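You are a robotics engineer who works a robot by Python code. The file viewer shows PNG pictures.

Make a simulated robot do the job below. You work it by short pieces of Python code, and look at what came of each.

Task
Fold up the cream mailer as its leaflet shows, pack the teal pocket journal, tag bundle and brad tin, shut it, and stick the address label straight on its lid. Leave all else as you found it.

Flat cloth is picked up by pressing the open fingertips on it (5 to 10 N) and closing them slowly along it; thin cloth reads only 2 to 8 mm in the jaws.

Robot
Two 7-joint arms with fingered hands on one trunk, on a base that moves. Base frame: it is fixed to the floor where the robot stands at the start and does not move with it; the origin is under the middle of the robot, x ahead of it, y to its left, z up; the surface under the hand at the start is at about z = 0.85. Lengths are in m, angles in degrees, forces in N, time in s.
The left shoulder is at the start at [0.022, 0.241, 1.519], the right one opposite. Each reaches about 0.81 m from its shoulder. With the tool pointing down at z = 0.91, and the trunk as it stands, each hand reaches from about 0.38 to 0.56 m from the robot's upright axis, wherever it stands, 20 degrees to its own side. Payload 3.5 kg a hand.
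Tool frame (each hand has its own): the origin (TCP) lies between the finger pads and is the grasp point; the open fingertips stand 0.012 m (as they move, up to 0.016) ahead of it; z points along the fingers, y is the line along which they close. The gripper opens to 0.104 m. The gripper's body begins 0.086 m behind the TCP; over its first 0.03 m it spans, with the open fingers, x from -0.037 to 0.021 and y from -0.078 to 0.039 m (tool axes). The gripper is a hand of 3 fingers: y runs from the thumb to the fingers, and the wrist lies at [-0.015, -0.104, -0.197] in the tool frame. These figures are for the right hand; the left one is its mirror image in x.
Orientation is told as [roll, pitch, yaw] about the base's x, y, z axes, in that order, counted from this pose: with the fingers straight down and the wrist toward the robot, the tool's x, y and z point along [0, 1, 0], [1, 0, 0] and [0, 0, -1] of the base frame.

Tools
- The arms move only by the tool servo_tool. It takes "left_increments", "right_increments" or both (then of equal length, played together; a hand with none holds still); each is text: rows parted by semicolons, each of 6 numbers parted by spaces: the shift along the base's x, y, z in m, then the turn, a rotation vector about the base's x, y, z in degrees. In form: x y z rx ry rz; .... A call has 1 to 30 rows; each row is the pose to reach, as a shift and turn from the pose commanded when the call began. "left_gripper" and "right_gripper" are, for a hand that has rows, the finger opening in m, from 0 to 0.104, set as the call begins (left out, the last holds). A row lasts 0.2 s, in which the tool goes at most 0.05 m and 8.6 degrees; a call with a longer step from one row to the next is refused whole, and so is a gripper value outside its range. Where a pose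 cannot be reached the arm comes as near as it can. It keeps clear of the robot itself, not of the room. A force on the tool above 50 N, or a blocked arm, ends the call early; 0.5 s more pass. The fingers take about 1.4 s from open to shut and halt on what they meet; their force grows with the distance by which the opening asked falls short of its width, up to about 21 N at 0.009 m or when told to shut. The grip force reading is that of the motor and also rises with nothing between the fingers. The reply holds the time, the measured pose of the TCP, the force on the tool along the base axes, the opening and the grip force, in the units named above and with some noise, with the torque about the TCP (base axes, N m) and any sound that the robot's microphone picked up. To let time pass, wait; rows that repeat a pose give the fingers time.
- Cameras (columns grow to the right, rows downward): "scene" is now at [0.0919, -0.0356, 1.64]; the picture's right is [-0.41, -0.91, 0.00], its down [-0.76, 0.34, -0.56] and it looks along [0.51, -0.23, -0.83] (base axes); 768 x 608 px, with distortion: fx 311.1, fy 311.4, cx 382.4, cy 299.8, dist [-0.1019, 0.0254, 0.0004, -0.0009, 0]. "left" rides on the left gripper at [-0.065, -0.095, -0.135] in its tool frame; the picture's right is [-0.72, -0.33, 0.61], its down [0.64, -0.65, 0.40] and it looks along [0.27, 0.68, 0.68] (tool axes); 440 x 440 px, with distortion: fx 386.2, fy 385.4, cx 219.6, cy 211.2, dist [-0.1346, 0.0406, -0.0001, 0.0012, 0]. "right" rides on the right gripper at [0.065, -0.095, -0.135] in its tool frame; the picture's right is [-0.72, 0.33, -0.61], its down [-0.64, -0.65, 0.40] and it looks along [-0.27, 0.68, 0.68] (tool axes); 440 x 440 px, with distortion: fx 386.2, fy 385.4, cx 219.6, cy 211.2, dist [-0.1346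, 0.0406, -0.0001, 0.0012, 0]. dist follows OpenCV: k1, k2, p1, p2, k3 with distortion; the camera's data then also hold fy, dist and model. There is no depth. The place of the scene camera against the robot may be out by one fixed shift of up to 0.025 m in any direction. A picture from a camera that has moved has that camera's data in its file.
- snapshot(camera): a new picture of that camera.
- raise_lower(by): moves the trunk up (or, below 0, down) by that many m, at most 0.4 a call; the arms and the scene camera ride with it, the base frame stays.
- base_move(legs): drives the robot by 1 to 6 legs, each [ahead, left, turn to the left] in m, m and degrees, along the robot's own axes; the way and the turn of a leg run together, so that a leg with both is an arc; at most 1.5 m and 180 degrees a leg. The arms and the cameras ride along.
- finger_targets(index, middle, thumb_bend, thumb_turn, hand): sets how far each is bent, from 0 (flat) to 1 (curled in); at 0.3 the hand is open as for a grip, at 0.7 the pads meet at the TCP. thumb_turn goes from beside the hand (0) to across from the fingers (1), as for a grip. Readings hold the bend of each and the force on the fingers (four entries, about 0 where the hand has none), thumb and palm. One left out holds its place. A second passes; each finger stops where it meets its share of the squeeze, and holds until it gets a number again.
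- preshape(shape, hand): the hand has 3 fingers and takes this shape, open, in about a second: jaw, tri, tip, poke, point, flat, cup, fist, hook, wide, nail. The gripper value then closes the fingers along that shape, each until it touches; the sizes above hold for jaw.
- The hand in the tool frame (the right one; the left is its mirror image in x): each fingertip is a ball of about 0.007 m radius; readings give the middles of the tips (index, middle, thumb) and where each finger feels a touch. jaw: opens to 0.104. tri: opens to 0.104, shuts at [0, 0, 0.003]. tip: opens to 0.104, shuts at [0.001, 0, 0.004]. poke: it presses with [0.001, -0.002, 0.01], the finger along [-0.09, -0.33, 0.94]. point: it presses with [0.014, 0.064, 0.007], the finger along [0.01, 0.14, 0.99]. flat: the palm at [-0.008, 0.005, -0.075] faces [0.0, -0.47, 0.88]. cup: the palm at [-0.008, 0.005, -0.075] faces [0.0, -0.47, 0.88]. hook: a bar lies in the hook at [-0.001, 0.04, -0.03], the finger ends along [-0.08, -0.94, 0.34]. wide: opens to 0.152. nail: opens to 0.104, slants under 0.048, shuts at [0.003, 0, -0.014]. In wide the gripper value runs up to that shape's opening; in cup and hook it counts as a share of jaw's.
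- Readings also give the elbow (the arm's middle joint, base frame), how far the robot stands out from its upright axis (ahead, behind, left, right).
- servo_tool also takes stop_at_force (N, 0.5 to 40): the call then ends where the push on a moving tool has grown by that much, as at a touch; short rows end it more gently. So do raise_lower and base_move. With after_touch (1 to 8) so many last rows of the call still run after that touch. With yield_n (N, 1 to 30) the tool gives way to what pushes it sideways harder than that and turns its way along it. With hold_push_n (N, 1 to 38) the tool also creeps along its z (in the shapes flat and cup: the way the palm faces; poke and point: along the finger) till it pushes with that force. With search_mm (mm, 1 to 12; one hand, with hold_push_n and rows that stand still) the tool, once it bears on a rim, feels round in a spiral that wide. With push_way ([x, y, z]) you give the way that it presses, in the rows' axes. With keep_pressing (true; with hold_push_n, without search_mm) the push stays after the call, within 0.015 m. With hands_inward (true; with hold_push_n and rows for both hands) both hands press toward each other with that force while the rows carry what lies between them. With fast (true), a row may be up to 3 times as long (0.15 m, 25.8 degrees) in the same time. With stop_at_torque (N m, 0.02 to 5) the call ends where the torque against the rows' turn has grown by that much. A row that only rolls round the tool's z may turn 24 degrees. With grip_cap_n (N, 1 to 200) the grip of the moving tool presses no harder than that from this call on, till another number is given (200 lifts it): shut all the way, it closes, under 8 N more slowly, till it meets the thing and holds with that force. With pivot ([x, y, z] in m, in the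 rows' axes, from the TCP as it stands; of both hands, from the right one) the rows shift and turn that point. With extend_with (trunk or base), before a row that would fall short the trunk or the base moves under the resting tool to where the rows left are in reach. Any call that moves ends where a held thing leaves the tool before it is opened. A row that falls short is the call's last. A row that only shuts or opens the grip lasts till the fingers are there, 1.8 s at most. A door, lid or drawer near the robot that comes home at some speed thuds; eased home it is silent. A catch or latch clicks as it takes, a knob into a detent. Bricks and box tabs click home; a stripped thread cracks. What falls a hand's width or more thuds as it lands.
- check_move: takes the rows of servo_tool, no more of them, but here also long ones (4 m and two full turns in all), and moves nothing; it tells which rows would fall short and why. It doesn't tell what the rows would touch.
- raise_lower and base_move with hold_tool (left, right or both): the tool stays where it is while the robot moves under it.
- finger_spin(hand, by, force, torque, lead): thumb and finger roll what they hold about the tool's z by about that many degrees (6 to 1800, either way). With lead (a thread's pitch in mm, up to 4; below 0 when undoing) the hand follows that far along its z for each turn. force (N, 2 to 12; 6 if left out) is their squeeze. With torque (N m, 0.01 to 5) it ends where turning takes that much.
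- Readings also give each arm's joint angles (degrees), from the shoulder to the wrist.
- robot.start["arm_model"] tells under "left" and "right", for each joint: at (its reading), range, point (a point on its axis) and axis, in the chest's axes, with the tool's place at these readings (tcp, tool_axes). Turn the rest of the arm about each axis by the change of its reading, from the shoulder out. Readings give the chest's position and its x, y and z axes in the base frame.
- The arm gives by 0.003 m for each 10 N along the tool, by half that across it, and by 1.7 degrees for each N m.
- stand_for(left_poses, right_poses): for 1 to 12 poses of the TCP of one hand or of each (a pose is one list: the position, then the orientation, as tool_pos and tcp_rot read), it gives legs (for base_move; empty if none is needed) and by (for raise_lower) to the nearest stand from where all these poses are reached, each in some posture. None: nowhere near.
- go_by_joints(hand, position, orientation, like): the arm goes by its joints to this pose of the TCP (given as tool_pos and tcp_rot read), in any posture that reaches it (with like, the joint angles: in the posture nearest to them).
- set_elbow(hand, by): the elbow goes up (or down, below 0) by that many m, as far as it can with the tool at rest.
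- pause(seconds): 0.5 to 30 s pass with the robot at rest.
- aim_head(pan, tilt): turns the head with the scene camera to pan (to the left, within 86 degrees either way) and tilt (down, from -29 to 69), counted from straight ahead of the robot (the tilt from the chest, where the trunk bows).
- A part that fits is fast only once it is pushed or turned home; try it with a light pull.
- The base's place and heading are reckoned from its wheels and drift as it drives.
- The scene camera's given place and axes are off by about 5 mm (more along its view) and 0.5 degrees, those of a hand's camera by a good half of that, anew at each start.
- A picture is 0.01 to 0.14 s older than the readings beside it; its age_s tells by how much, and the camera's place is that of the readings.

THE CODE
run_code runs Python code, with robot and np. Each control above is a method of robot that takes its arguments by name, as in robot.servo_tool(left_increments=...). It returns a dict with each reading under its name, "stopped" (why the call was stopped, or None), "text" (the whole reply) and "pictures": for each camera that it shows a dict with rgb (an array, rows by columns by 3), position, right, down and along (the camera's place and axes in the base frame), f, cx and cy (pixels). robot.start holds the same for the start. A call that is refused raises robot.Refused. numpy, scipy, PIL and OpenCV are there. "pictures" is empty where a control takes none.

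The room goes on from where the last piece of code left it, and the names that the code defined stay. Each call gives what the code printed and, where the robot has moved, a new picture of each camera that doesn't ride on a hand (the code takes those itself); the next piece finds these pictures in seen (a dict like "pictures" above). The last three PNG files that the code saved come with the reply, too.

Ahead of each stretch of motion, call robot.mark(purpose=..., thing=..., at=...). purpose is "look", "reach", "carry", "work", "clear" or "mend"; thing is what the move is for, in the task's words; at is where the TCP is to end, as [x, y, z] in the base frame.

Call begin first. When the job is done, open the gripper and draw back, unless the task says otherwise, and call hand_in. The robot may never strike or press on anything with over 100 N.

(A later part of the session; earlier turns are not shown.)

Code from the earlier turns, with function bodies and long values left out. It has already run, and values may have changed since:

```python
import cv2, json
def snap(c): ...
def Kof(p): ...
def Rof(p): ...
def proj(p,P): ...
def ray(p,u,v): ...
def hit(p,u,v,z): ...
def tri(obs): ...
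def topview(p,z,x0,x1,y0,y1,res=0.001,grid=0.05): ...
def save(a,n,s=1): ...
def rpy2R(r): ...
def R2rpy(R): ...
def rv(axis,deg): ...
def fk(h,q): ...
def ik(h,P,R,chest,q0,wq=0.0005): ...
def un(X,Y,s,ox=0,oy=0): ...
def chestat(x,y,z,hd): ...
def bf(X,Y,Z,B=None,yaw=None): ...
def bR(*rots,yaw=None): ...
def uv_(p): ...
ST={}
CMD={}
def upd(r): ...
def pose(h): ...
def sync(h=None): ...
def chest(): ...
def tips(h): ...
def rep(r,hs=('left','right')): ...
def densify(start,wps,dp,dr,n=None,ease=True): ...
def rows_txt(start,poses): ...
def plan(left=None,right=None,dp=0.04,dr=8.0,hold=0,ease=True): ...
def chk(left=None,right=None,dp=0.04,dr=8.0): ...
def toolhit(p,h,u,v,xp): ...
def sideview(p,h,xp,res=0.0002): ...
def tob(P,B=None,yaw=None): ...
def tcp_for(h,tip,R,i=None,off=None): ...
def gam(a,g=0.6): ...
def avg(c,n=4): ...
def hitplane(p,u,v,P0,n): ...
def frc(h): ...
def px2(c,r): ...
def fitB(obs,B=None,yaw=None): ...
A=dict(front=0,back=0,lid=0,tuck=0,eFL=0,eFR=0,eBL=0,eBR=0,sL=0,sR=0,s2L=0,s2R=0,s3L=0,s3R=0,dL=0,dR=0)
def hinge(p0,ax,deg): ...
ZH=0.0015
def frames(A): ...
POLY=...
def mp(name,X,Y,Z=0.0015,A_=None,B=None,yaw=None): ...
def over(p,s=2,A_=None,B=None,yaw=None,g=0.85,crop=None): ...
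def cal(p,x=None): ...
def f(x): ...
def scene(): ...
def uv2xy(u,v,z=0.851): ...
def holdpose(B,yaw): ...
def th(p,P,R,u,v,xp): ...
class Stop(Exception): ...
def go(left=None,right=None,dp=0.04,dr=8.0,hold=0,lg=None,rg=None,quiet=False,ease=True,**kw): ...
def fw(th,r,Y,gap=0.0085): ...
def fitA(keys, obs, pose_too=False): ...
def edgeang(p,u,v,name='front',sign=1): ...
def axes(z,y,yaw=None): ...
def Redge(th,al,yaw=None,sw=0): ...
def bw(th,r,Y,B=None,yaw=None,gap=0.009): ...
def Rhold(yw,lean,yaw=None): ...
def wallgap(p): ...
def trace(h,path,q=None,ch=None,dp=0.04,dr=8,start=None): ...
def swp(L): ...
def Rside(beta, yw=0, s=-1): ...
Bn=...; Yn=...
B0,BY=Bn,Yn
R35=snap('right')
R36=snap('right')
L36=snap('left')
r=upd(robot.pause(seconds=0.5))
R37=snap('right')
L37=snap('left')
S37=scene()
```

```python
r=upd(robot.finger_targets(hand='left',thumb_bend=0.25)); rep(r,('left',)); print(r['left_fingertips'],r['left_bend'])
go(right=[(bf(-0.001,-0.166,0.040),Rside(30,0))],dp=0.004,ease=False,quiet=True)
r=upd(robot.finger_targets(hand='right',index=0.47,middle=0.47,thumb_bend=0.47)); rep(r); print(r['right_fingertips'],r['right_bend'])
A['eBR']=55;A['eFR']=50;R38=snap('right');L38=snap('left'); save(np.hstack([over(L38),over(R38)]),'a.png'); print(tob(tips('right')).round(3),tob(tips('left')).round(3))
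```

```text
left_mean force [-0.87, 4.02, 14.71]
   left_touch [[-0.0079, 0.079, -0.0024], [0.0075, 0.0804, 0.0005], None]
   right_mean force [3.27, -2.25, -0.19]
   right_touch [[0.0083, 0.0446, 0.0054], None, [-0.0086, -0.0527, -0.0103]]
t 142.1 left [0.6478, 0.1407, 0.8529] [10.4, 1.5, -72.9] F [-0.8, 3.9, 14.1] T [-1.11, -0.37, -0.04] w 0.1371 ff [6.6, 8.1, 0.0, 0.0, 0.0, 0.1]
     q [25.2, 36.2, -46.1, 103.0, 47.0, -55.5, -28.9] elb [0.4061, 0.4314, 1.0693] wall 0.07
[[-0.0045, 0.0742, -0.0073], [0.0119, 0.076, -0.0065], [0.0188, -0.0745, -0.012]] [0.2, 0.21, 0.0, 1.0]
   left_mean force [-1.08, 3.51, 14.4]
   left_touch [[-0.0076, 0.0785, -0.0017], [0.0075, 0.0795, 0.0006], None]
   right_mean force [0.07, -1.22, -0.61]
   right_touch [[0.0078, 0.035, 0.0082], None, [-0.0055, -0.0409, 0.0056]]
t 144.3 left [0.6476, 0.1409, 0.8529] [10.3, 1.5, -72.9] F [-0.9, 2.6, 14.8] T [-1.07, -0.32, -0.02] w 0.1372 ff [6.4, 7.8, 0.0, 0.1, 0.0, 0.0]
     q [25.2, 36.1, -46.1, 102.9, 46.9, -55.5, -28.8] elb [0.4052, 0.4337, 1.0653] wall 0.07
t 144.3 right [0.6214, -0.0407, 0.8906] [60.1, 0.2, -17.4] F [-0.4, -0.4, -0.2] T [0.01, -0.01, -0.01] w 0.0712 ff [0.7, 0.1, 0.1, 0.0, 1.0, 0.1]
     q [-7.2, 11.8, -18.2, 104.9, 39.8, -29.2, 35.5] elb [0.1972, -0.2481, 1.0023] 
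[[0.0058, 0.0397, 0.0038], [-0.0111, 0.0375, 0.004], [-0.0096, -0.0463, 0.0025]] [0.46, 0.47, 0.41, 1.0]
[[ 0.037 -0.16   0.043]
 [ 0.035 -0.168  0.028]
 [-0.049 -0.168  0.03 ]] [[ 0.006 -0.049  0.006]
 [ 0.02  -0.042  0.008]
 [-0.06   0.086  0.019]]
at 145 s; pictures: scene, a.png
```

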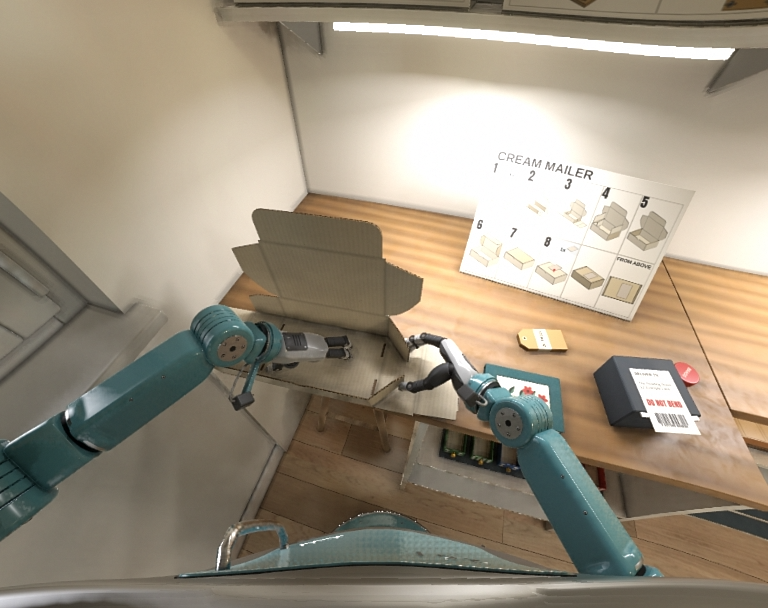

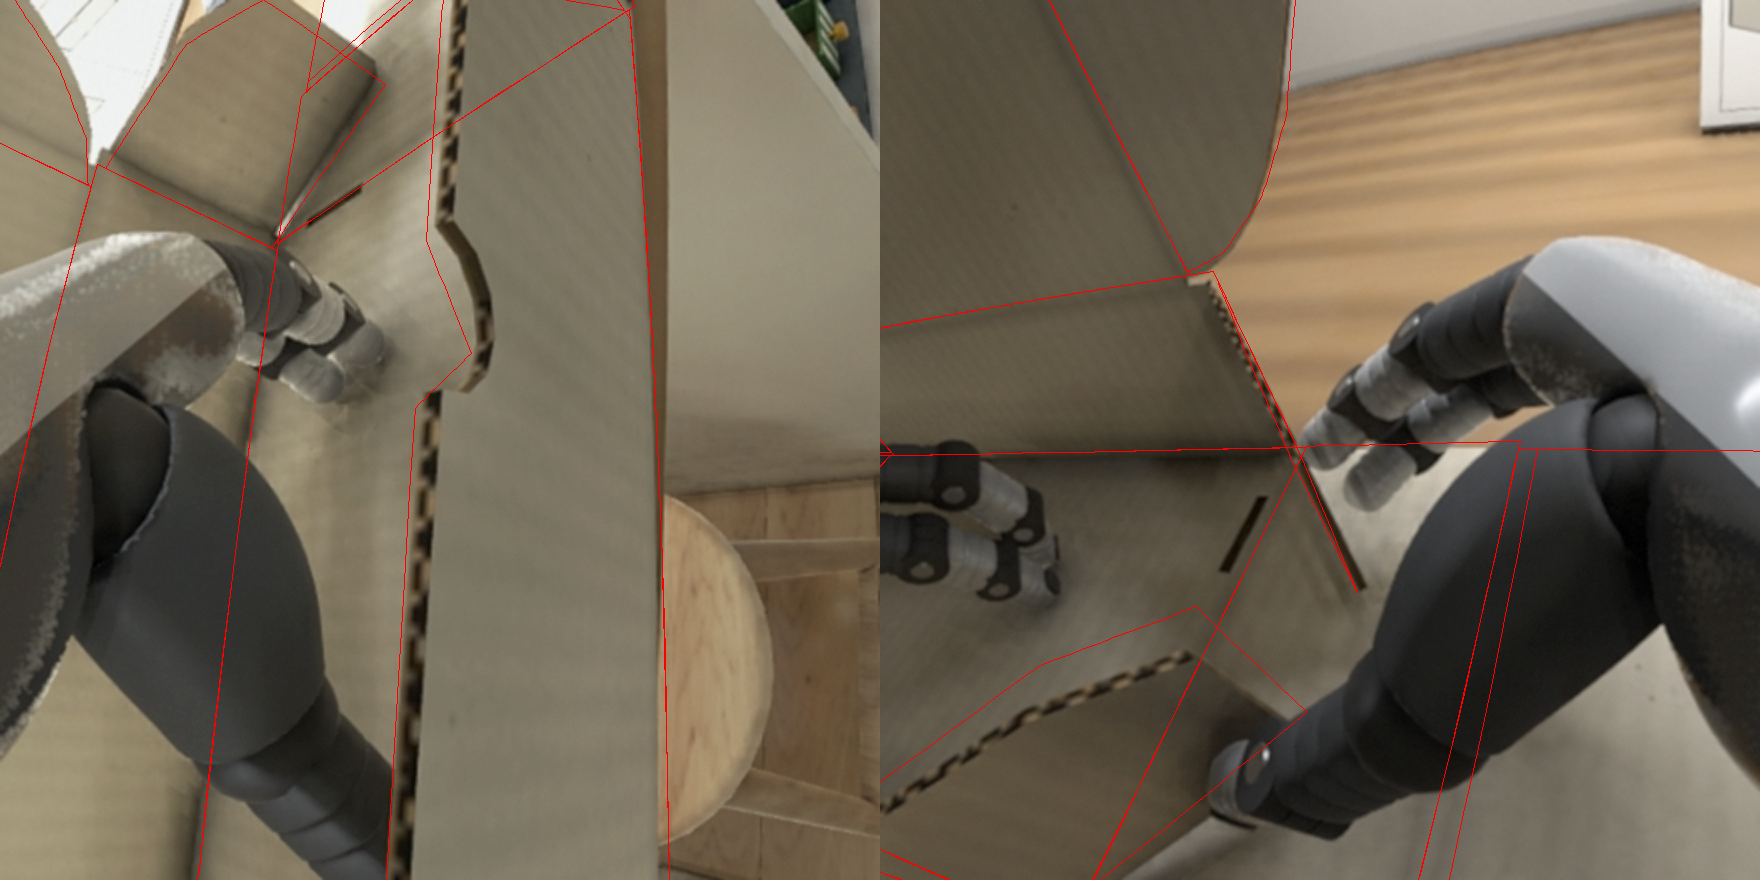

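```python
pr=[(bf(0.0,-0.13,0.041),Rside(30,-3)),(bf(0.0,-0.091,0.041),Rside(30,-5))]
robot.mark(purpose='work',thing='cream mailer right ears',at=list(pr[-1][0]))
r=go(right=pr,dp=0.008,hold=3,stop_at_force=12) if False else go(right=pr,dp=0.008,hold=3)
print(tob(tips('right')).round(3))
A['eBR']=135;A['eFR']=130;R39=snap('right');L39=snap('left'); save(np.hstack([over(L39),over(R39)]),'a.png')
robot.mark(purpose='clear',thing='cream mailer right ears',at=list(bf(0,-0.165,0.05)))
r=go(right=[(bf(0.0,-0.135,0.042),Rside(30,-3)),(bf(0.0,-0.165,0.05),Rside(32,0))],dp=0.015)
A['eBR']=90;A['eFR']=88;R40=snap('right');L40=snap('left');S40=scene(); save(np.hstack([over(L40),over(R40)]),'b.png');save(over(S40,6,crop=(200,280,500,450)),'c.png')
```

```text
left_mean force [-0.98, 2.98, 13.92]
   left_touch [[-0.0088, 0.0794, -0.0036], [0.0075, 0.08, 0.0005], None]
   right_mean force [-0.61, -1.76, 0.46]
   right_touch [[0.0098, 0.0382, 0.0137], None, [-0.0054, -0.0465, 0.0109]]
t 147.7 right [0.6461, 0.0307, 0.891] [60.0, 0.1, -22.0] F [-0.8, -1.3, 0.4] T [-0.01, 0.01, 0.04] w 0.0617 ff [0.9, 0.0, 0.0, 0.0, 0.8, 0.0]
     q [-4.7, -1.0, -23.1, 99.6, 15.4, -27.4, 49.5] elb [0.2168, -0.1799, 0.9962] 
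[[ 0.035 -0.086  0.042]
 [ 0.037 -0.096  0.028]
 [-0.041 -0.089  0.032]]
(resumed after: stopped in row 5 (right hand): the held thing left the tool; )
   left_touch [[-0.0077, 0.0778, -0.0008], None, None]
t 150.2 right [0.6234, -0.0404, 0.8992] [57.9, 0.3, -17.2] F [-0.5, -0.2, -0.3] T [-0.03, 0.01, 0.0] w 0.0577 ff [0.0, 0.0, 0.0, 0.0, 0.0, 0.0]
     q [-4.5, 16.6, -23.0, 108.0, 30.0, -30.4, 49.4] elb [0.209, -0.2716, 1.0019]
at 150 s; pictures: scene, a.png, b.png, c.png
```

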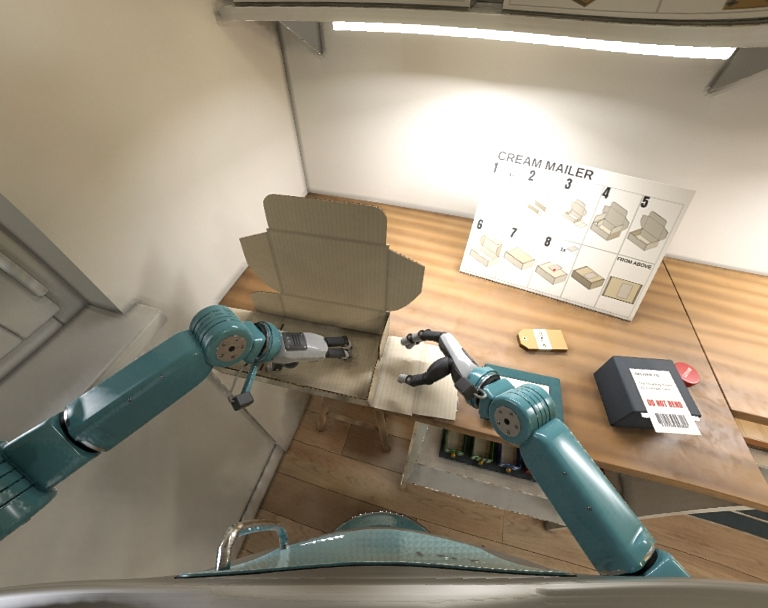

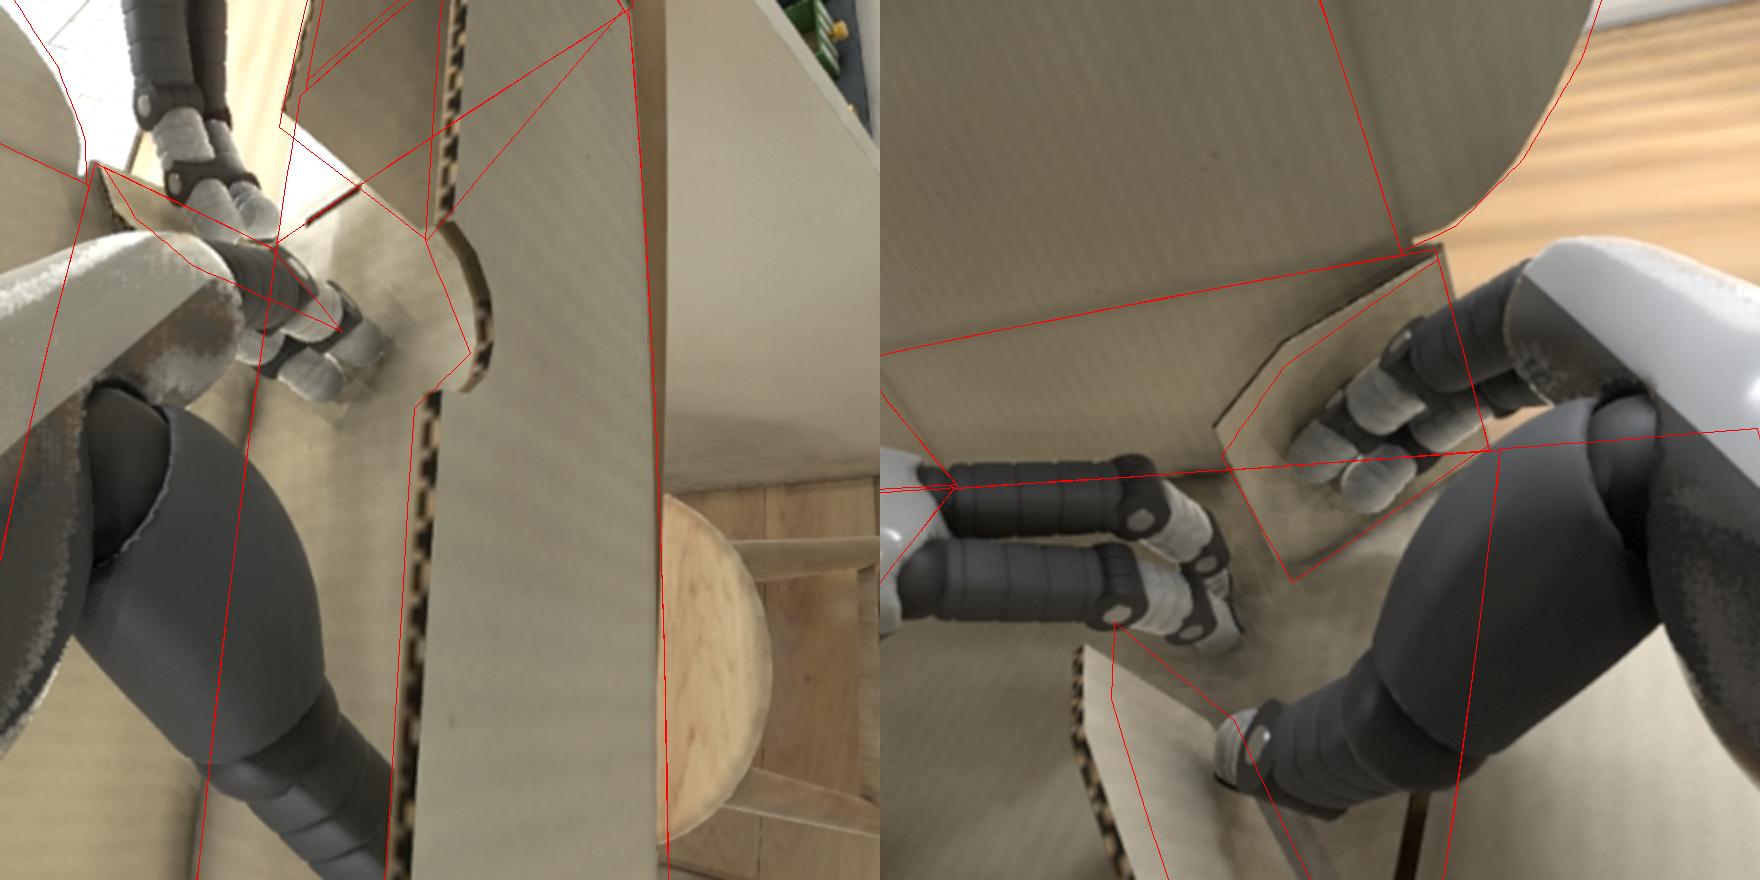

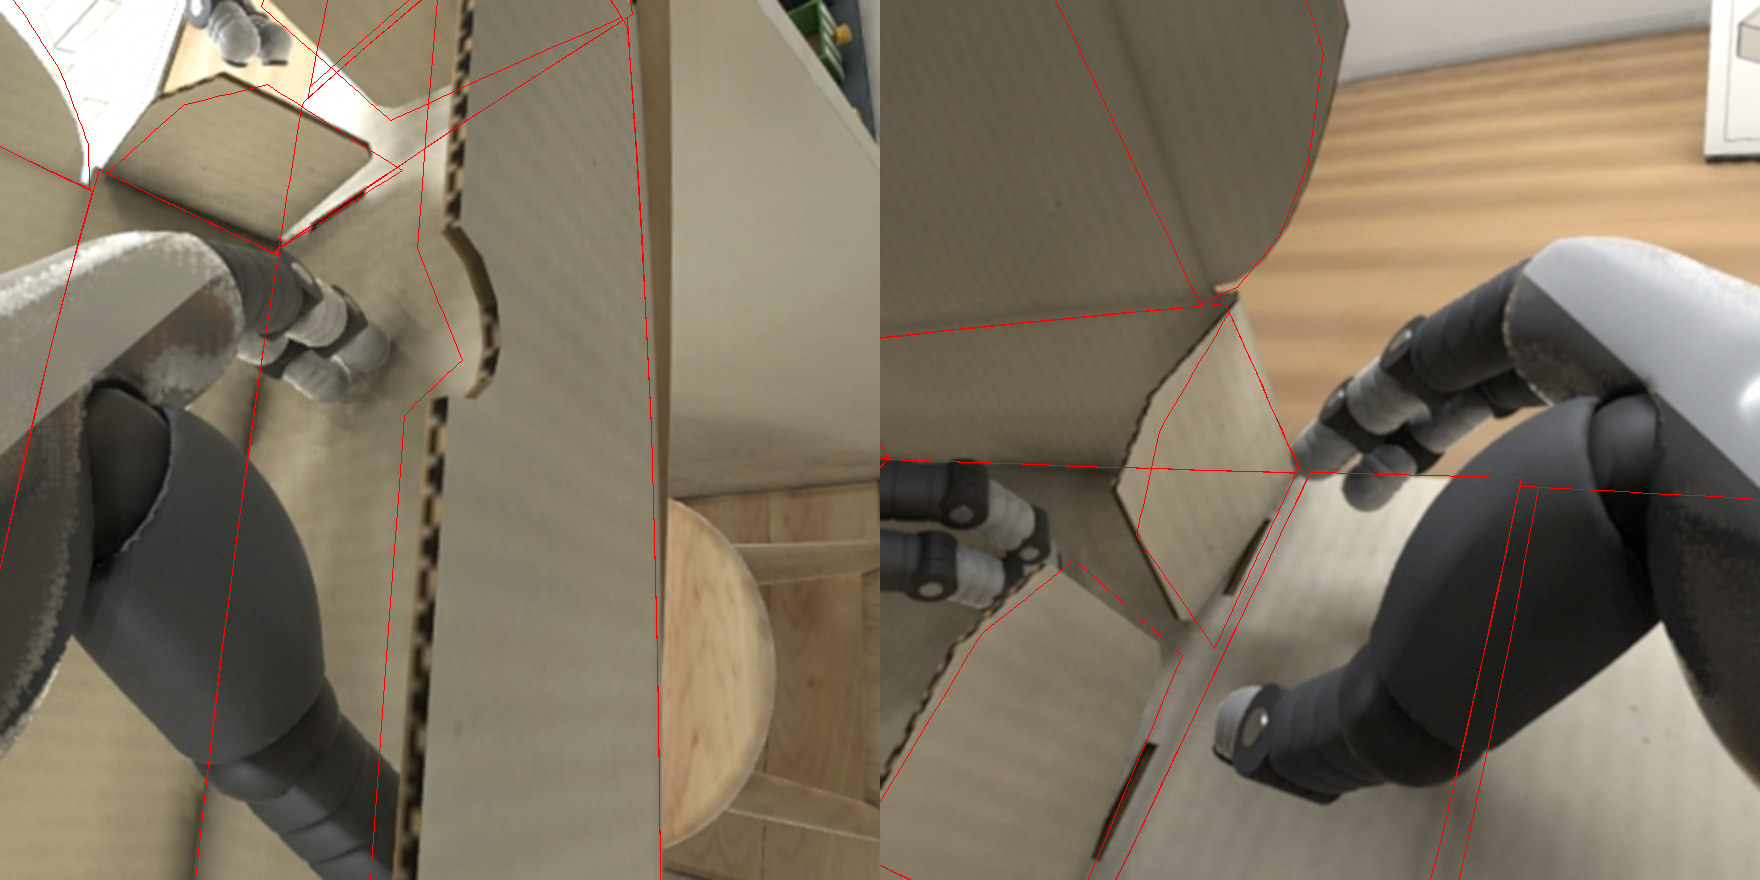

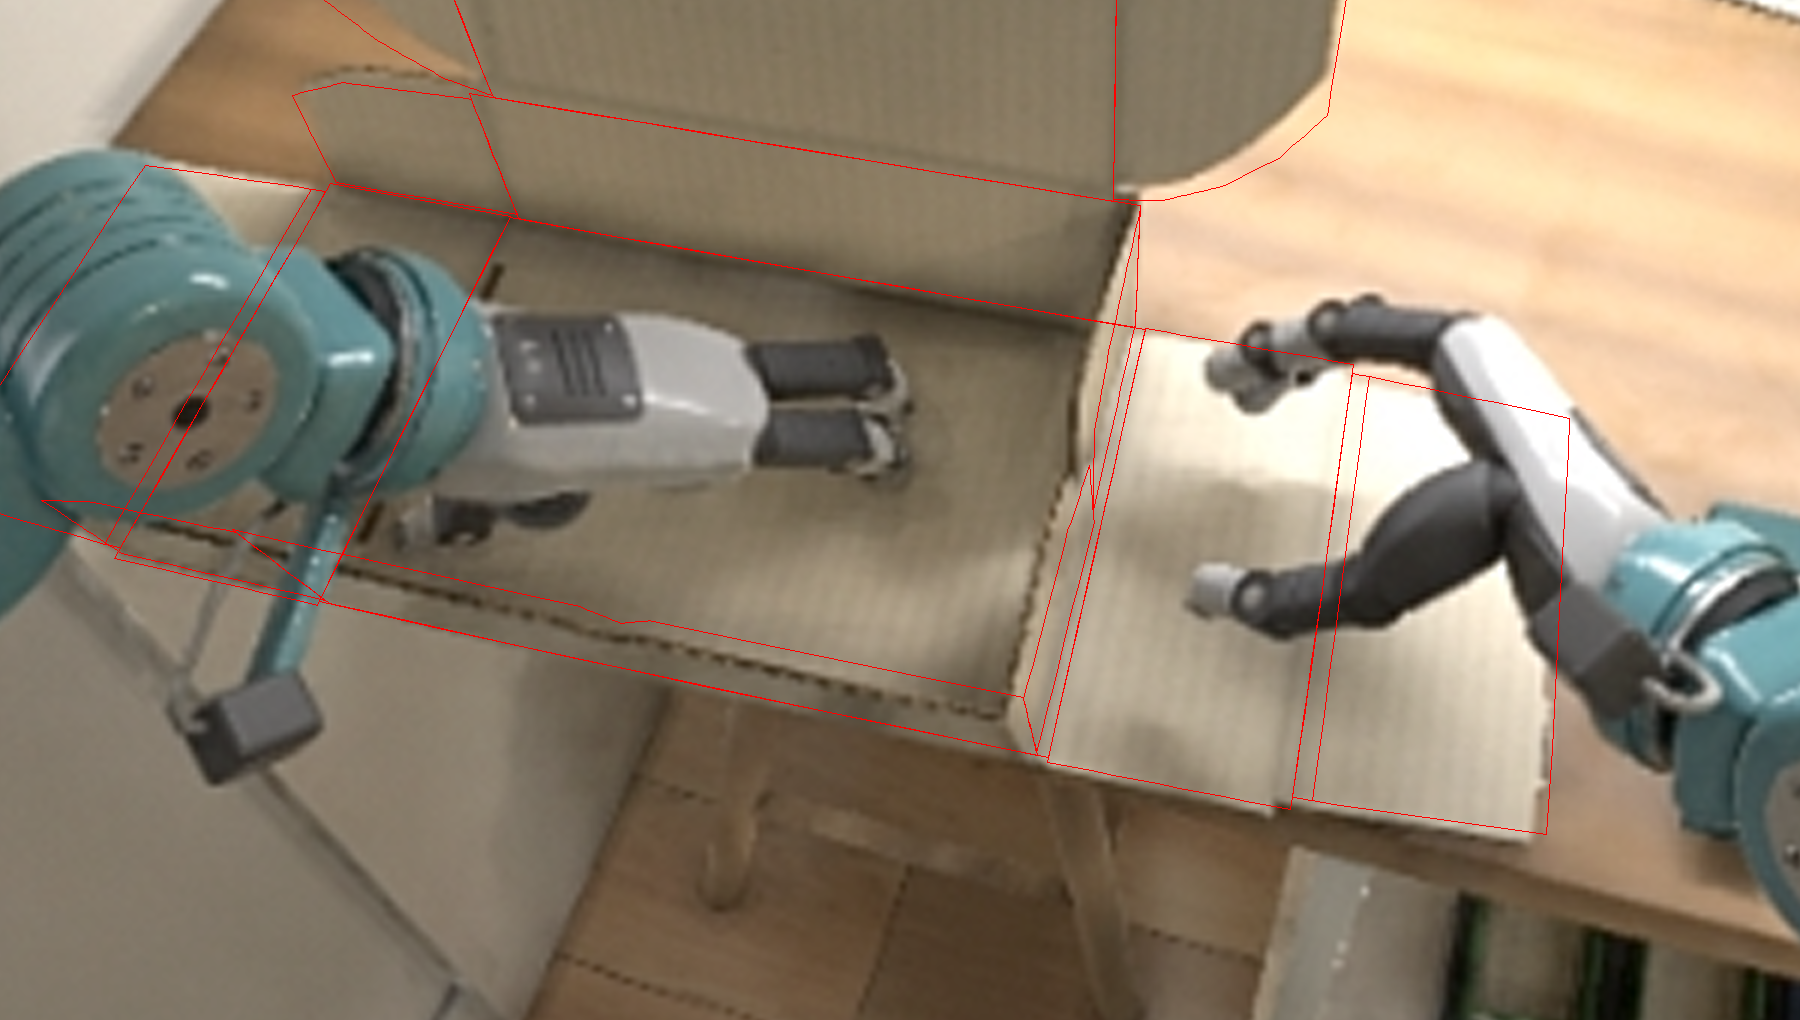

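```python
import inspect
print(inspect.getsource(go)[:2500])
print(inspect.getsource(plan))
A.update(front=76,back=86,eBR=97,eFR=91)
p=scene(); save(over(p,2),'s.png')
pl=snap('left'); pr=snap('right')
save(np.hstack([over(pl,2),over(pr,2)]),'h.png')
```

```text
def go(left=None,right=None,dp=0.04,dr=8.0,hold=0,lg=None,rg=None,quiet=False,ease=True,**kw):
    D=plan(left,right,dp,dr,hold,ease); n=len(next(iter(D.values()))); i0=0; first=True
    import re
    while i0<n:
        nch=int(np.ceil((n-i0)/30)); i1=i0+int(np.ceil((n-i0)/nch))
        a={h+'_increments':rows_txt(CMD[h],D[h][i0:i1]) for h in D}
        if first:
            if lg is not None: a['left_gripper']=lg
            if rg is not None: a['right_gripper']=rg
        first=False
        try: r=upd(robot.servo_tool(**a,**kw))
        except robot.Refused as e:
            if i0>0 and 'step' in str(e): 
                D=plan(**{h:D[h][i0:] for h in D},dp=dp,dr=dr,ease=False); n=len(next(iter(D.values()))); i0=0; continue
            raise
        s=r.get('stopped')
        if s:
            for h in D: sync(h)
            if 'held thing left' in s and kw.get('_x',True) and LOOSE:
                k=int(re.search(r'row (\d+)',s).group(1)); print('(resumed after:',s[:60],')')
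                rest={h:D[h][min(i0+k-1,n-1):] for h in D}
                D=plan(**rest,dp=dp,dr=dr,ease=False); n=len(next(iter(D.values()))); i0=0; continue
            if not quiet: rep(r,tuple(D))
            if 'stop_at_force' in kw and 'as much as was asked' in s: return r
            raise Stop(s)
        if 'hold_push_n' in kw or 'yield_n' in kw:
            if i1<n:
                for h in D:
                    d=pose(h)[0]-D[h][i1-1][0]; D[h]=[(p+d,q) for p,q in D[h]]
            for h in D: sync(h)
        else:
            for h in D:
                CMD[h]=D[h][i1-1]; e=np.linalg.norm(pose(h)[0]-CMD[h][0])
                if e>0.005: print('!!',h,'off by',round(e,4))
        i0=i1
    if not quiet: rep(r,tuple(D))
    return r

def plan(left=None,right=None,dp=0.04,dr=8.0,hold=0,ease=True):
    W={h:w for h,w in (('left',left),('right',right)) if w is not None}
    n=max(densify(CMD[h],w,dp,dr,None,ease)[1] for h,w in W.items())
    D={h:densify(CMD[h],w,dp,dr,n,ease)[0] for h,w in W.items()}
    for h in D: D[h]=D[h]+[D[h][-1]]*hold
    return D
at 150 s; pictures: s.png, h.png
```

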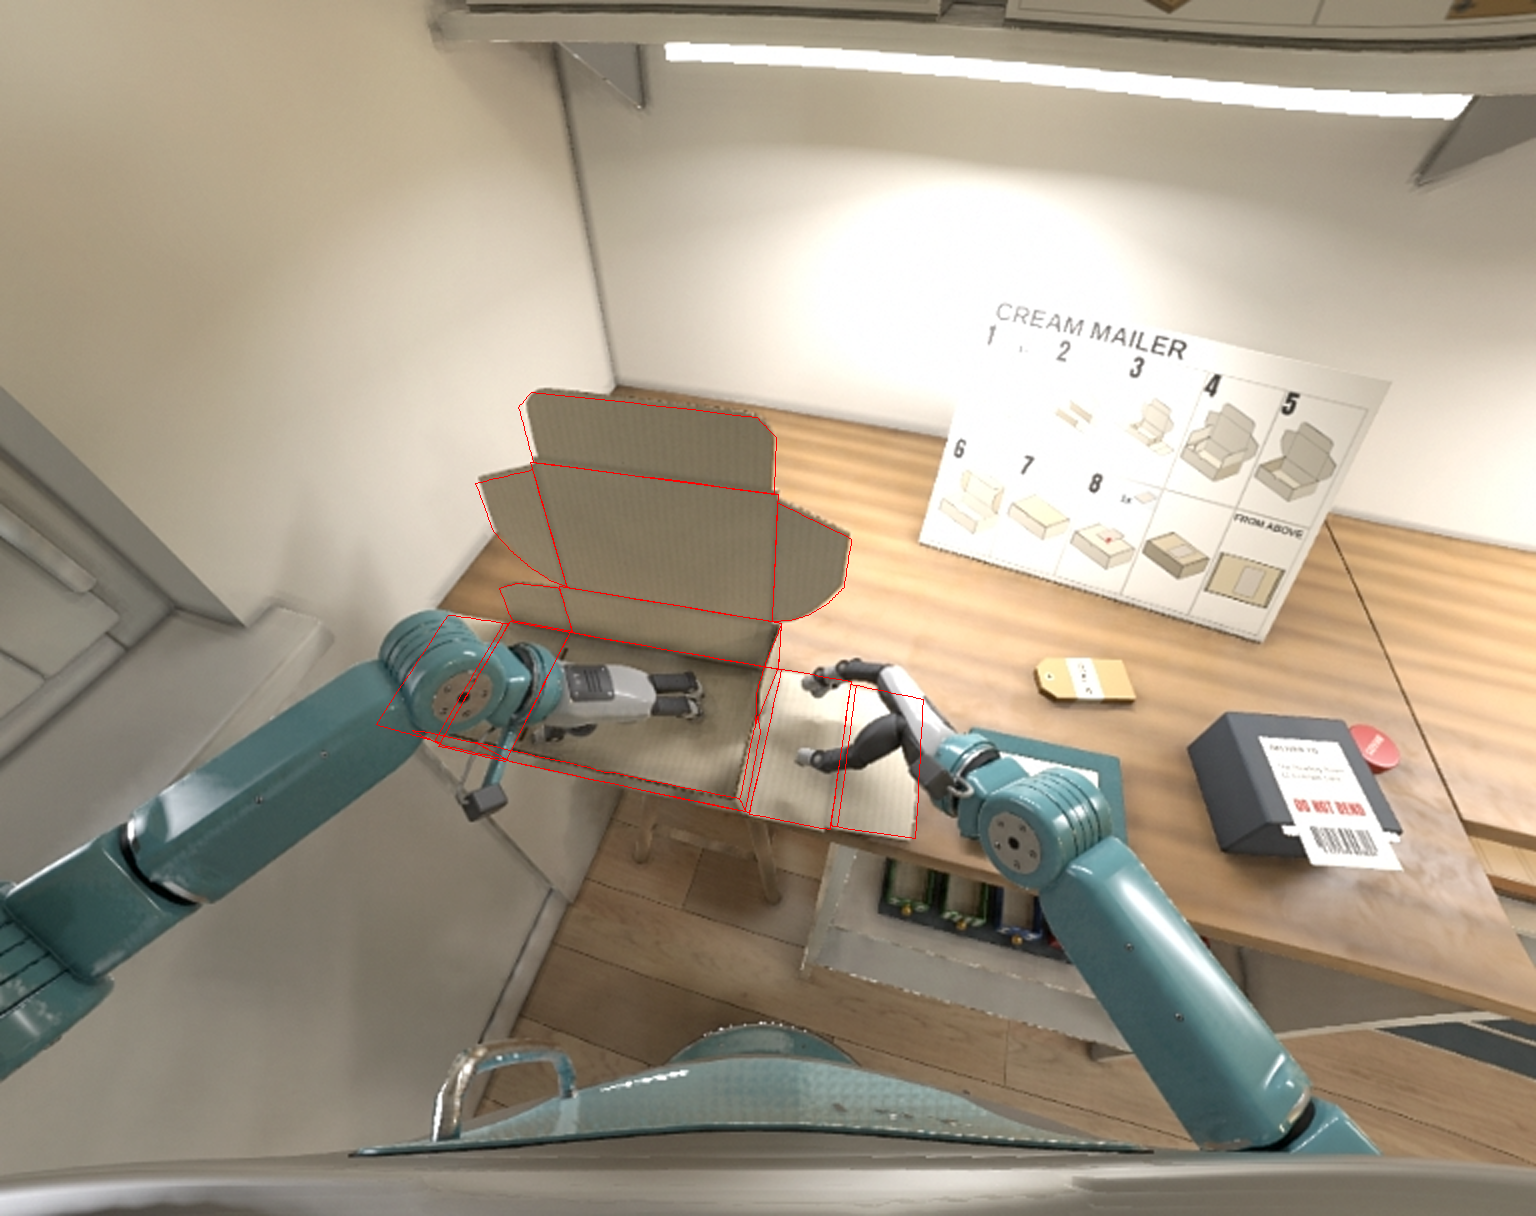

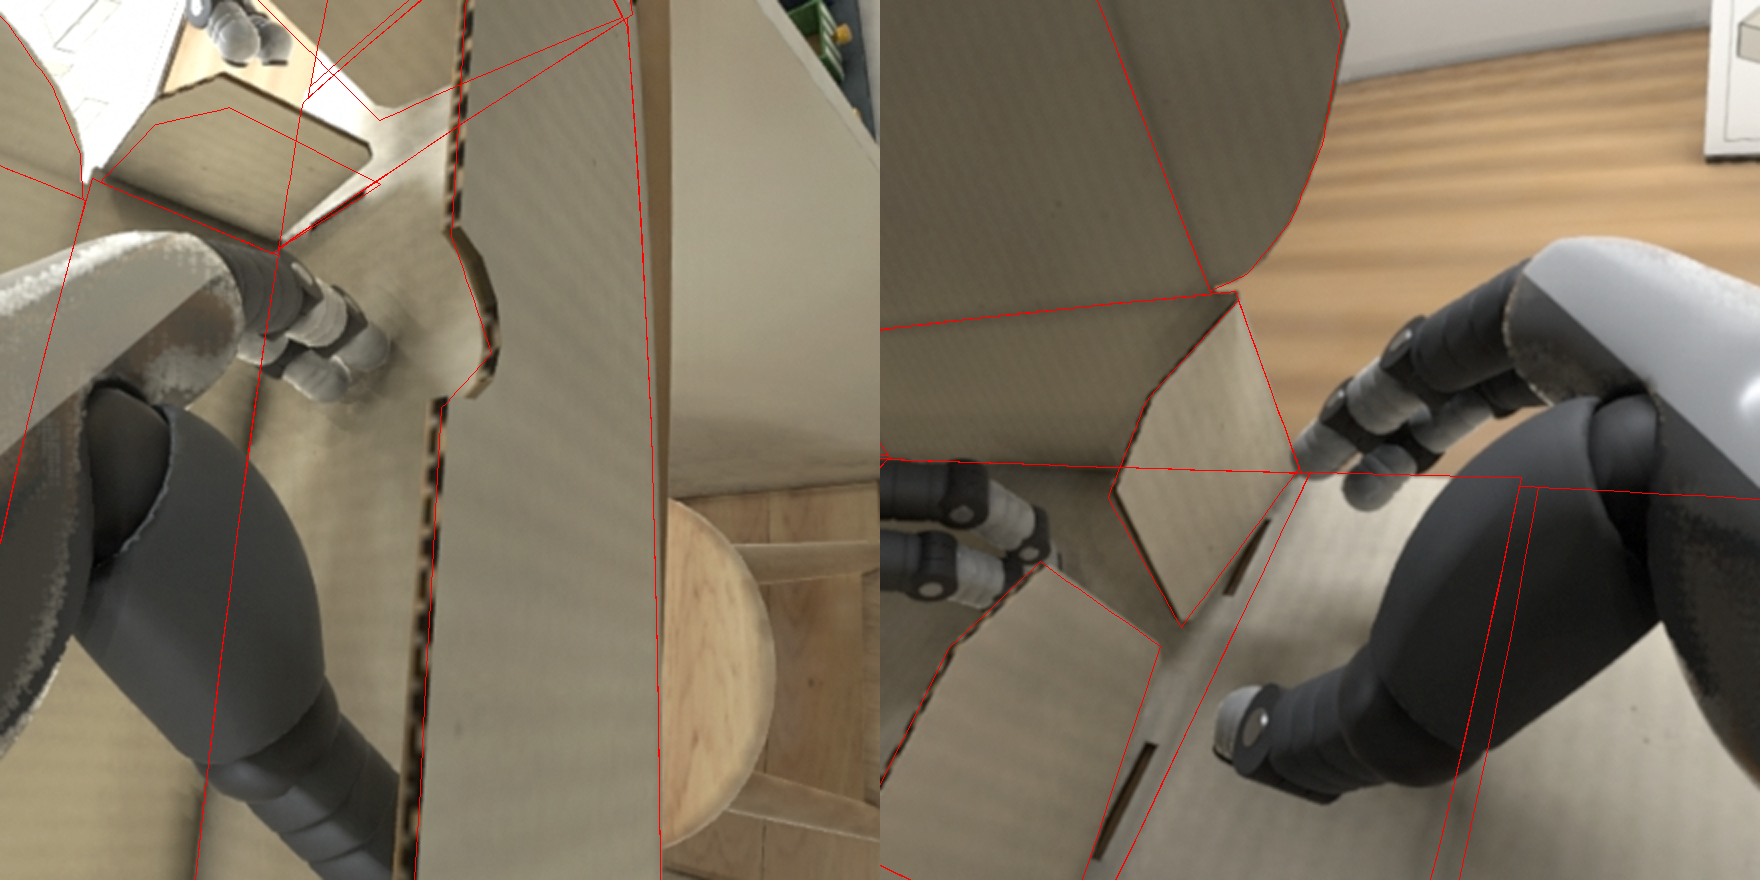

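```python
for k in ['eBL','eFL','dL','sL','s2L','s3L','tuck','lid','front','back']: print(k,np.round(POLY[k],4).tolist())
print(ZH)
print([ (j['range']) for j in robot.start['arm_model']['left']['joints']] if 'joints' in robot.start['arm_model']['left'] else robot.start['arm_model']['left'])
print(ST['right_fingertips'],ST['left_fingertips'])
def caps(h,ft=None):
    ft=np.array(ST[h+'_fingertips'] if ft is None else ft,float); s=1 if h=='right' else -1
    C=[]
    for i,x in ((0,0.008*s),(1,-0.014*s)):
        m=np.array([x,0.028,-0.078]); tp=ft[i]; d=tp-m; L=np.linalg.norm(d); n=np.array([0,d[2],-d[1]])/L
        pip=m+d*0.52+n*np.sqrt(max(0.0445**2-(0.52*L)**2,0.003**2))
        C+= [('f%d'%i,pip,tp,0.0075),('p%d'%i,m,pip,0.0095)]
    tb=np.array([0.0,-0.022,-0.088]); tp=ft[2]; d=tp-tb; L=np.linalg.norm(d); n=np.array([0,-d[2],d[1]])/L
    tm=tb+d*0.42+n*0.004; ti=tb+d*0.72+n*0.006
    C+=[('t0',tb,tm,0.016),('t1',tm,ti,0.0105),('t2',ti,tp,0.008)]
    C+=[('palm',np.array([-0.003*s,0.018,-0.088]),np.array([-0.006*s,-0.045,-0.135]),0.023),
        ('cuff',np.array([-0.008*s,-0.055,-0.145]),np.array([-0.012*s,-0.08,-0.17]),0.033),
        ('wrist',np.array([-0.035*s,-0.104,-0.197]),np.array([0.005*s,-0.104,-0.197]),0.04),
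        ('cam',np.array([0.065*s,-0.095,-0.135]),np.array([0.069*s,-0.105,-0.145]),0.018)]
    return C
def drawcaps(im,p,h,s,PR=None,ft=None,off=(0,0)):
    P,R=PR or pose(h)
    for n,a,b,r in caps(h,ft):
        for f in np.linspace(0,1,4):
            q=P+R@(a+(b-a)*f); z=(q-p['position'])@Rof(p)[2]
            if z<0.04: continue
            uv=(proj(p,q[None])[0]+0.5-np.array(off))*s-0.5
            if np.all(np.abs(uv)<5000): cv2.circle(im,tuple(np.round(uv).astype(int)),int(r/z*p['f']*s),(0,255,0),1)
im=cv2.resize(gam(p['rgb'],0.85),None,fx=4,fy=4,interpolation=cv2.INTER_CUBIC)
drawcaps(im,p,'right',4); drawcaps(im,p,'left',4)
save(im[280*4:460*4,170*4:580*4],'s.png')
```

```text
eBL [[0.083, 0.118], [0.151, 0.118], [0.148, 0.168], [0.135, 0.193], [0.083, 0.193]]
eFL [[-0.084, 0.118], [-0.152, 0.118], [-0.149, 0.168], [-0.136, 0.193], [-0.084, 0.193]]
dL [[0.155, 0.109], [0.16, 0.125], [0.175, 0.145], [0.195, 0.161], [0.22, 0.1735], [0.277, 0.1735], [0.301, 0.109]]
sL [[-0.082, 0.1215], [-0.082, 0.1965], [0.081, 0.1965], [0.081, 0.1215]]
s2L [[-0.078, 0.1965], [-0.078, 0.2025], [0.077, 0.2025], [0.077, 0.1965]]
s3L [[-0.078, 0.2025], [-0.075, 0.2735], [0.074, 0.2735], [0.077, 0.2025]]
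tuck [[0.309, -0.106], [0.362, -0.106], [0.377, -0.091], [0.377, 0.091], [0.362, 0.106], [0.309, 0.106]]
lid [[0.154, -0.109], [0.309, -0.109], [0.309, 0.109], [0.154, 0.109]]
front [[-0.0805, -0.118], [-0.1545, -0.118], [-0.1545, -0.011], [-0.144, 0.0], [-0.1545, 0.011], [-0.1545, 0.118], [-0.0805, 0.118]]
back [[0.0805, -0.118], [0.154, -0.118], [0.154, 0.118], [0.0805, 0.118]]
0.0015
{'at': [1.21, 1.54, -60.63, 101.36, -30.48, -81.81, 60.25], 'range': [[-66.0, 170.0], [-23.0, 147.0], [-147.0, 147.0], [2.0, 144.0], [-164.0, 164.0], [-115.0, 115.0], [-172.0, 172.0]], 'point': [[0.02, 0.1735, 0.0], [0.02, 0.2405, 0.0], [0.0219, 0.243, -0.0904], [0.0405, 0.2236, -0.3018], [0.0864, 0.1429, -0.3136], [0.1767, -0.0198, -0.2788], [0.21, -0.0198, -0.3226]], 'axis': [[0.0, -1.0, 0.0], [0.9998, 0.0, 0.0212], [-0.0212, -0.027, 0.9994], [-0.871, -0.4903, -0.0317], [-0.4771, 0.8594, -0.184], [-0.6911, -0.4962, -0.5256], [-0.6054, 0.0001, 0.7959]], 'slides': [False, False, False, False, False, False, False], 'tcp': [0.282, -0.0349, -0.4756], 'tool_axes': [[0.0001, 1.0, -0.0001], [1.0, -0.0001, 0.0045], [0.0045, -0.0001, -1.0]]}
[[0.0058, 0.0349, 0.0056], [-0.0111, 0.0375, 0.004], [-0.0065, -0.0372, 0.002]] [[-0.0061, 0.0739, -0.0073], [0.0114, 0.0758, -0.0063], [0.0188, -0.0745, -0.012]]
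at 150 s; pictures: s.png
```

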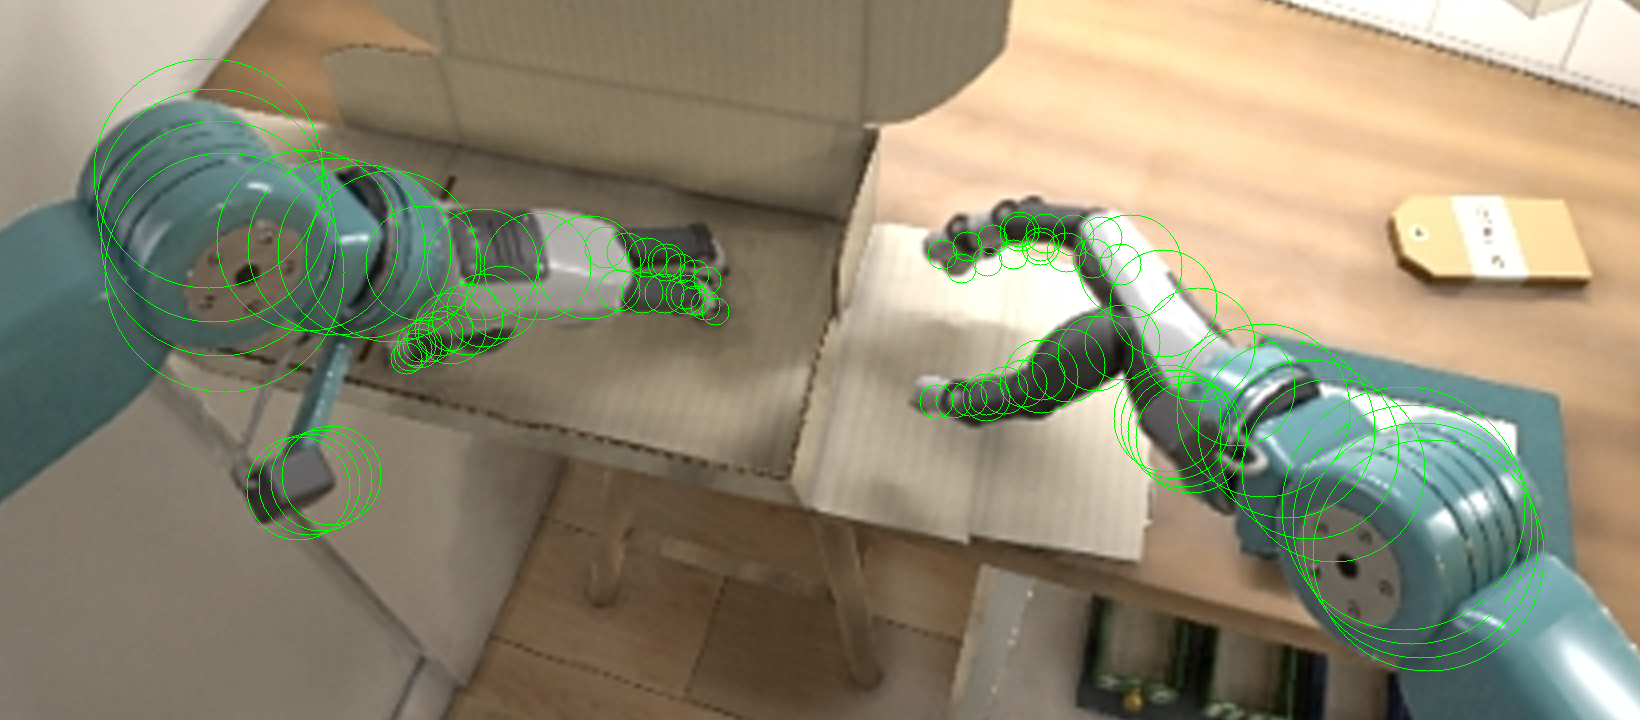

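```python
def caps(h,ft=None):
    ft=np.array(ST[h+'_fingertips'] if ft is None else ft,float); s=1 if h=='right' else -1
    C=[]
    for i,x in ((0,0.008*s),(1,-0.014*s)):
        m=np.array([x,0.030,-0.077]); tp=ft[i]; d=tp-m; L=np.linalg.norm(d); n=np.array([0,d[2],-d[1]])/L
        pip=m+d*0.52+n*np.sqrt(max(0.0455**2-(0.52*L)**2,0.005**2))
        C+= [('f%d'%i,pip,tp,0.0075),('p%d'%i,m,pip,0.0095)]
    tb=np.array([0.0,-0.012,-0.078]); tp=ft[2]; d=tp-tb; L=np.linalg.norm(d); n=np.array([0,-d[2],d[1]])/L
    tm=tb+d*0.36+n*0.004; ti=tb+d*0.72+n*0.008
    C+=[('t0',tb,tm,0.014),('t1',tm,ti,0.0095),('t2',ti,tp,0.0078)]
    C+=[('palm',np.array([-0.003*s,0.018,-0.09]),np.array([-0.006*s,-0.045,-0.135]),0.021),
        ('cuff',np.array([-0.008*s,-0.055,-0.145]),np.array([-0.012*s,-0.08,-0.17]),0.032),
        ('wrist',np.array([-0.035*s,-0.104,-0.197]),np.array([0.005*s,-0.104,-0.197]),0.04),
        ('cam',np.array([0.065*s,-0.095,-0.135]),np.array([0.069*s,-0.105,-0.145]),0.018)]
    return C
def ftips(h,w):
    s=1 if h=='right' else -1; y=w/2+0.007; z=0.005-0.002*(w/0.104)**2 if w<=0.104 else 0.003-(w-0.104)*0.33
    return [[0.006*s,y,z],[-0.011*s,y,z],[0,-y-0.001,z-0.001]]
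def hpts(h,PR,ft=None):
    P,R=PR; N=[];Q=[];Rr=[]
    for n,a,b,r in caps(h,ft):
        for f in np.linspace(0,1,7): N.append(n);Q.append(P+R@(a+(b-a)*f));Rr.append(r)
    return N,np.array(Q),np.array(Rr)
def pdist(q,poly):
    poly=np.array(poly); a=poly; b=np.roll(poly,-1,0); ab=b-a
    tt=np.clip(((q[:,None,:2]-a)*ab).sum(2)/(ab*ab).sum(1),0,1); d=np.linalg.norm(q[:,None,:2]-(a+tt[...,None]*ab),axis=2).min(1)
    ins=np.array([cv2.pointPolygonTest((poly*1000).astype(np.float32),(float(x*1000),float(y*1000)),False)>=0 for x,y in q[:,:2]])
    return np.hypot(np.where(ins,0,d),q[:,2]-ZH)-0.00125
def clear(h,PR,ft=None,A_=None,thr=0.012,B=None,yaw=None,skip=()):
    N,Q,Rr=hpts(h,PR,ft); B=B0 if B is None else B; yaw=BY if yaw is None else yaw
    Qb=(Q-B)@rv([0,0,1],yaw); F=frames(A if A_ is None else A_); out={}
    for n,pl in POLY.items():
        if n in skip: continue
        Fi=np.linalg.inv(F[n]); q=Qb@Fi[:3,:3].T+Fi[:3,3]; d=pdist(q,pl)-Rr; i=d.argmin()
        if d[i]<thr: out[n]=(N[i],round(d[i]*1000))
    g=np.array([wallgap(q) for q in Q])-Rr; i=g.argmin()
    if g[i]<0.03: out['WALL']=(N[i],round(g[i]*1000))
    u=np.array([uv_(q)[0] for q in Q]); d=np.hypot(np.maximum(0,0.518-u),np.maximum(0,np.maximum(Q[:,2]-0.851,0.815-Q[:,2])))-Rr; i=d.argmin()
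    if d[i]<thr: out['TABLE']=(N[i],round(d[i]*1000))
    return out
def handgap(PL,PR,fl=None,fr=None):
    n1,q1,r1=hpts('left',PL,fl); n2,q2,r2=hpts('right',PR,fr)
    d=np.linalg.norm(q1[:,None]-q2[None],axis=2)-r1[:,None]-r2[None]; i,j=np.unravel_index(d.argmin(),d.shape); return (n1[i],n2[j],round(d[i,j]*1000))
def sim(left=None,right=None,fl=None,fr=None,thr=0.008,A_=None,step=1,**kw):
    D=plan(left,right,**kw); n=len(next(iter(D.values())))
    for i in range(0,n,step):
        PL=D['left'][i] if 'left' in D else CMD['left']; PR=D['right'][i] if 'right' in D else CMD['right']
        s='%d '%i
        if 'left' in D: s+='L%s %s '%(tob(PL[0]).round(3),clear('left',PL,fl,A_,thr))
        if 'right' in D: s+='R%s %s '%(tob(PR[0]).round(3),clear('right',PR,fr,A_,thr))
        g=handgap(PL,PR,fl,fr)
        print(s,g if g[2]<50 else '')
RH=bR(('y',6),('z',35))
print(RH@np.array([0,0,1]), tob(bf(0,0,0)+RH@np.array(ST['right_fingertips'][0])),tob(bf(0,0,0)+RH@np.array(ST['right_fingertips'][2])))
PLc,RLc=pose('left')
Lp=[(PLc+[0,0,0.03],RLc),(bf(0.0,0.04,0.11),bR(('z',-45))),(bf(0.0,0.15,0.12),bR(('y',-8),('z',0)))]
Rp=[(bf(-0.005,-0.17,0.09),Rside(45,-8)),(bf(-0.02,-0.12,0.115),bR(('y',-12),('z',55))),(bf(-0.028,-0.06,0.085),RH),(bf(-0.03,-0.052,0.02),RH)]
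sim(Lp,Rp)
trace('left',Lp); trace('right',Rp)
```

```text
[-0.09950038 -0.03202926 -0.9945219 ] [ 0.02462555  0.02432349 -0.00921737] [-0.02674853 -0.02666456  0.00189942]
0 L[-0.035  0.016 -0.002] {'base': ('f1', -9), 'TABLE': ('f0', -8)} R[-0.    -0.165  0.052] {}  
1 L[-0.034  0.016  0.006] {'base': ('f0', -2), 'TABLE': ('f0', 0)} R[-0.001 -0.166  0.06 ] {}  
2 L[-0.033  0.016  0.018] {} R[-0.003 -0.168  0.071] {}  
3 L[-0.03   0.016  0.035] {} R[-0.005 -0.17   0.088] {}  
4 L[-0.023  0.022  0.054] {} R[-0.006 -0.165  0.092] {}  
5 L[-0.015  0.028  0.072] {} R[-0.008 -0.16   0.095] {}  
6 L[-0.008  0.034  0.091] {} R[-0.01  -0.155  0.098] {}  
7 L[-0.    0.04  0.11] {} R[-0.011 -0.15   0.1  ] {}  
8 L[0.    0.05  0.111] {} R[-0.013 -0.144  0.103] {}  
9 L[0.    0.06  0.112] {} R[-0.014 -0.139  0.105] {}  
10 L[0.    0.07  0.113] {} R[-0.016 -0.134  0.108] {}  
11 L[-0.     0.08   0.114] {'lid': ('f1', 8)} R[-0.017 -0.129  0.111] {}  
12 L[-0.     0.09   0.115] {'lid': ('f1', 6)} R[-0.019 -0.123  0.113] {}  
13 L[0.    0.1   0.115] {'lid': ('f1', 5)} R[-0.021 -0.114  0.112] {}  
14 L[0.    0.111 0.116] {'lid': ('f1', 5), 'dL': ('f1', 7)} R[-0.023 -0.097  0.104] {}  
15 L[0.    0.121 0.117] {'lid': ('f1', 6), 'dL': ('f1', 4)} R[-0.025 -0.08   0.095] {'eFR': ('t2', 6)}  
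16 L[0.    0.131 0.118] {'dL': ('f1', 5)} R[-0.028 -0.063  0.087] {}  
17 L[-0.     0.139  0.119] {'dL': ('f1', 5)} R[-0.029 -0.057  0.061] {}  
18 L[0.    0.145 0.12 ] {'dL': ('f1', 5)} R[-0.029 -0.054  0.038] {}  
19 L[0.    0.149 0.12 ] {'dL': ('f1', 6)} R[-0.03  -0.053  0.025] {'base': ('f0', 5), 'TABLE': ('f0', 8)}  
20 L[0.   0.15 0.12] {'dL': ('f1', 6)} R[-0.03  -0.052  0.02 ] {'base': ('f0', 1), 'TABLE': ('f0', 3)}  
0 [ 27.  38. -45. 108.  48. -60. -26.] err 0.000 0 elb [0.41 0.44 1.07] wr [0.6  0.23 1.08] wall 0.071 0.178
1 [ 36.  38. -38. 105.  60. -71. -16.] err 0.000 0 elb [0.44 0.44 1.1 ] wr [0.65 0.25 1.16] wall 0.085 0.180
2 [ 17.  42. -20. 117.  30. -67.  23.] err 0.000 0 elb [0.38 0.47 1.08] wr [0.6  0.31 1.15] wall 0.069 0.144
0 [ -8.   4. -20. 123.   3. -56.  56.] err 0.000 0 elb [ 0.2  -0.21  1.  ] wr [ 0.46 -0.14  1.07] 
1 [ 24.  19. -46. 120.  20. -70.  14.] err 0.000 0 elb [ 0.35 -0.29  1.03] wr [ 0.51 -0.09  1.14] 
2 [ 31.  -3. -51.  99.   4. -91.  31.] err 0.000 0 elb [ 0.39 -0.17  1.04] wr [0.55 0.03 1.14] 
3 [ 28.  -3. -53.  89.   1. -79.  32.] err 0.000 0 elb [ 0.37 -0.17  1.03] wr [0.55 0.04 1.08]
at 150 s; pictures: none, as the robot has not moved
```

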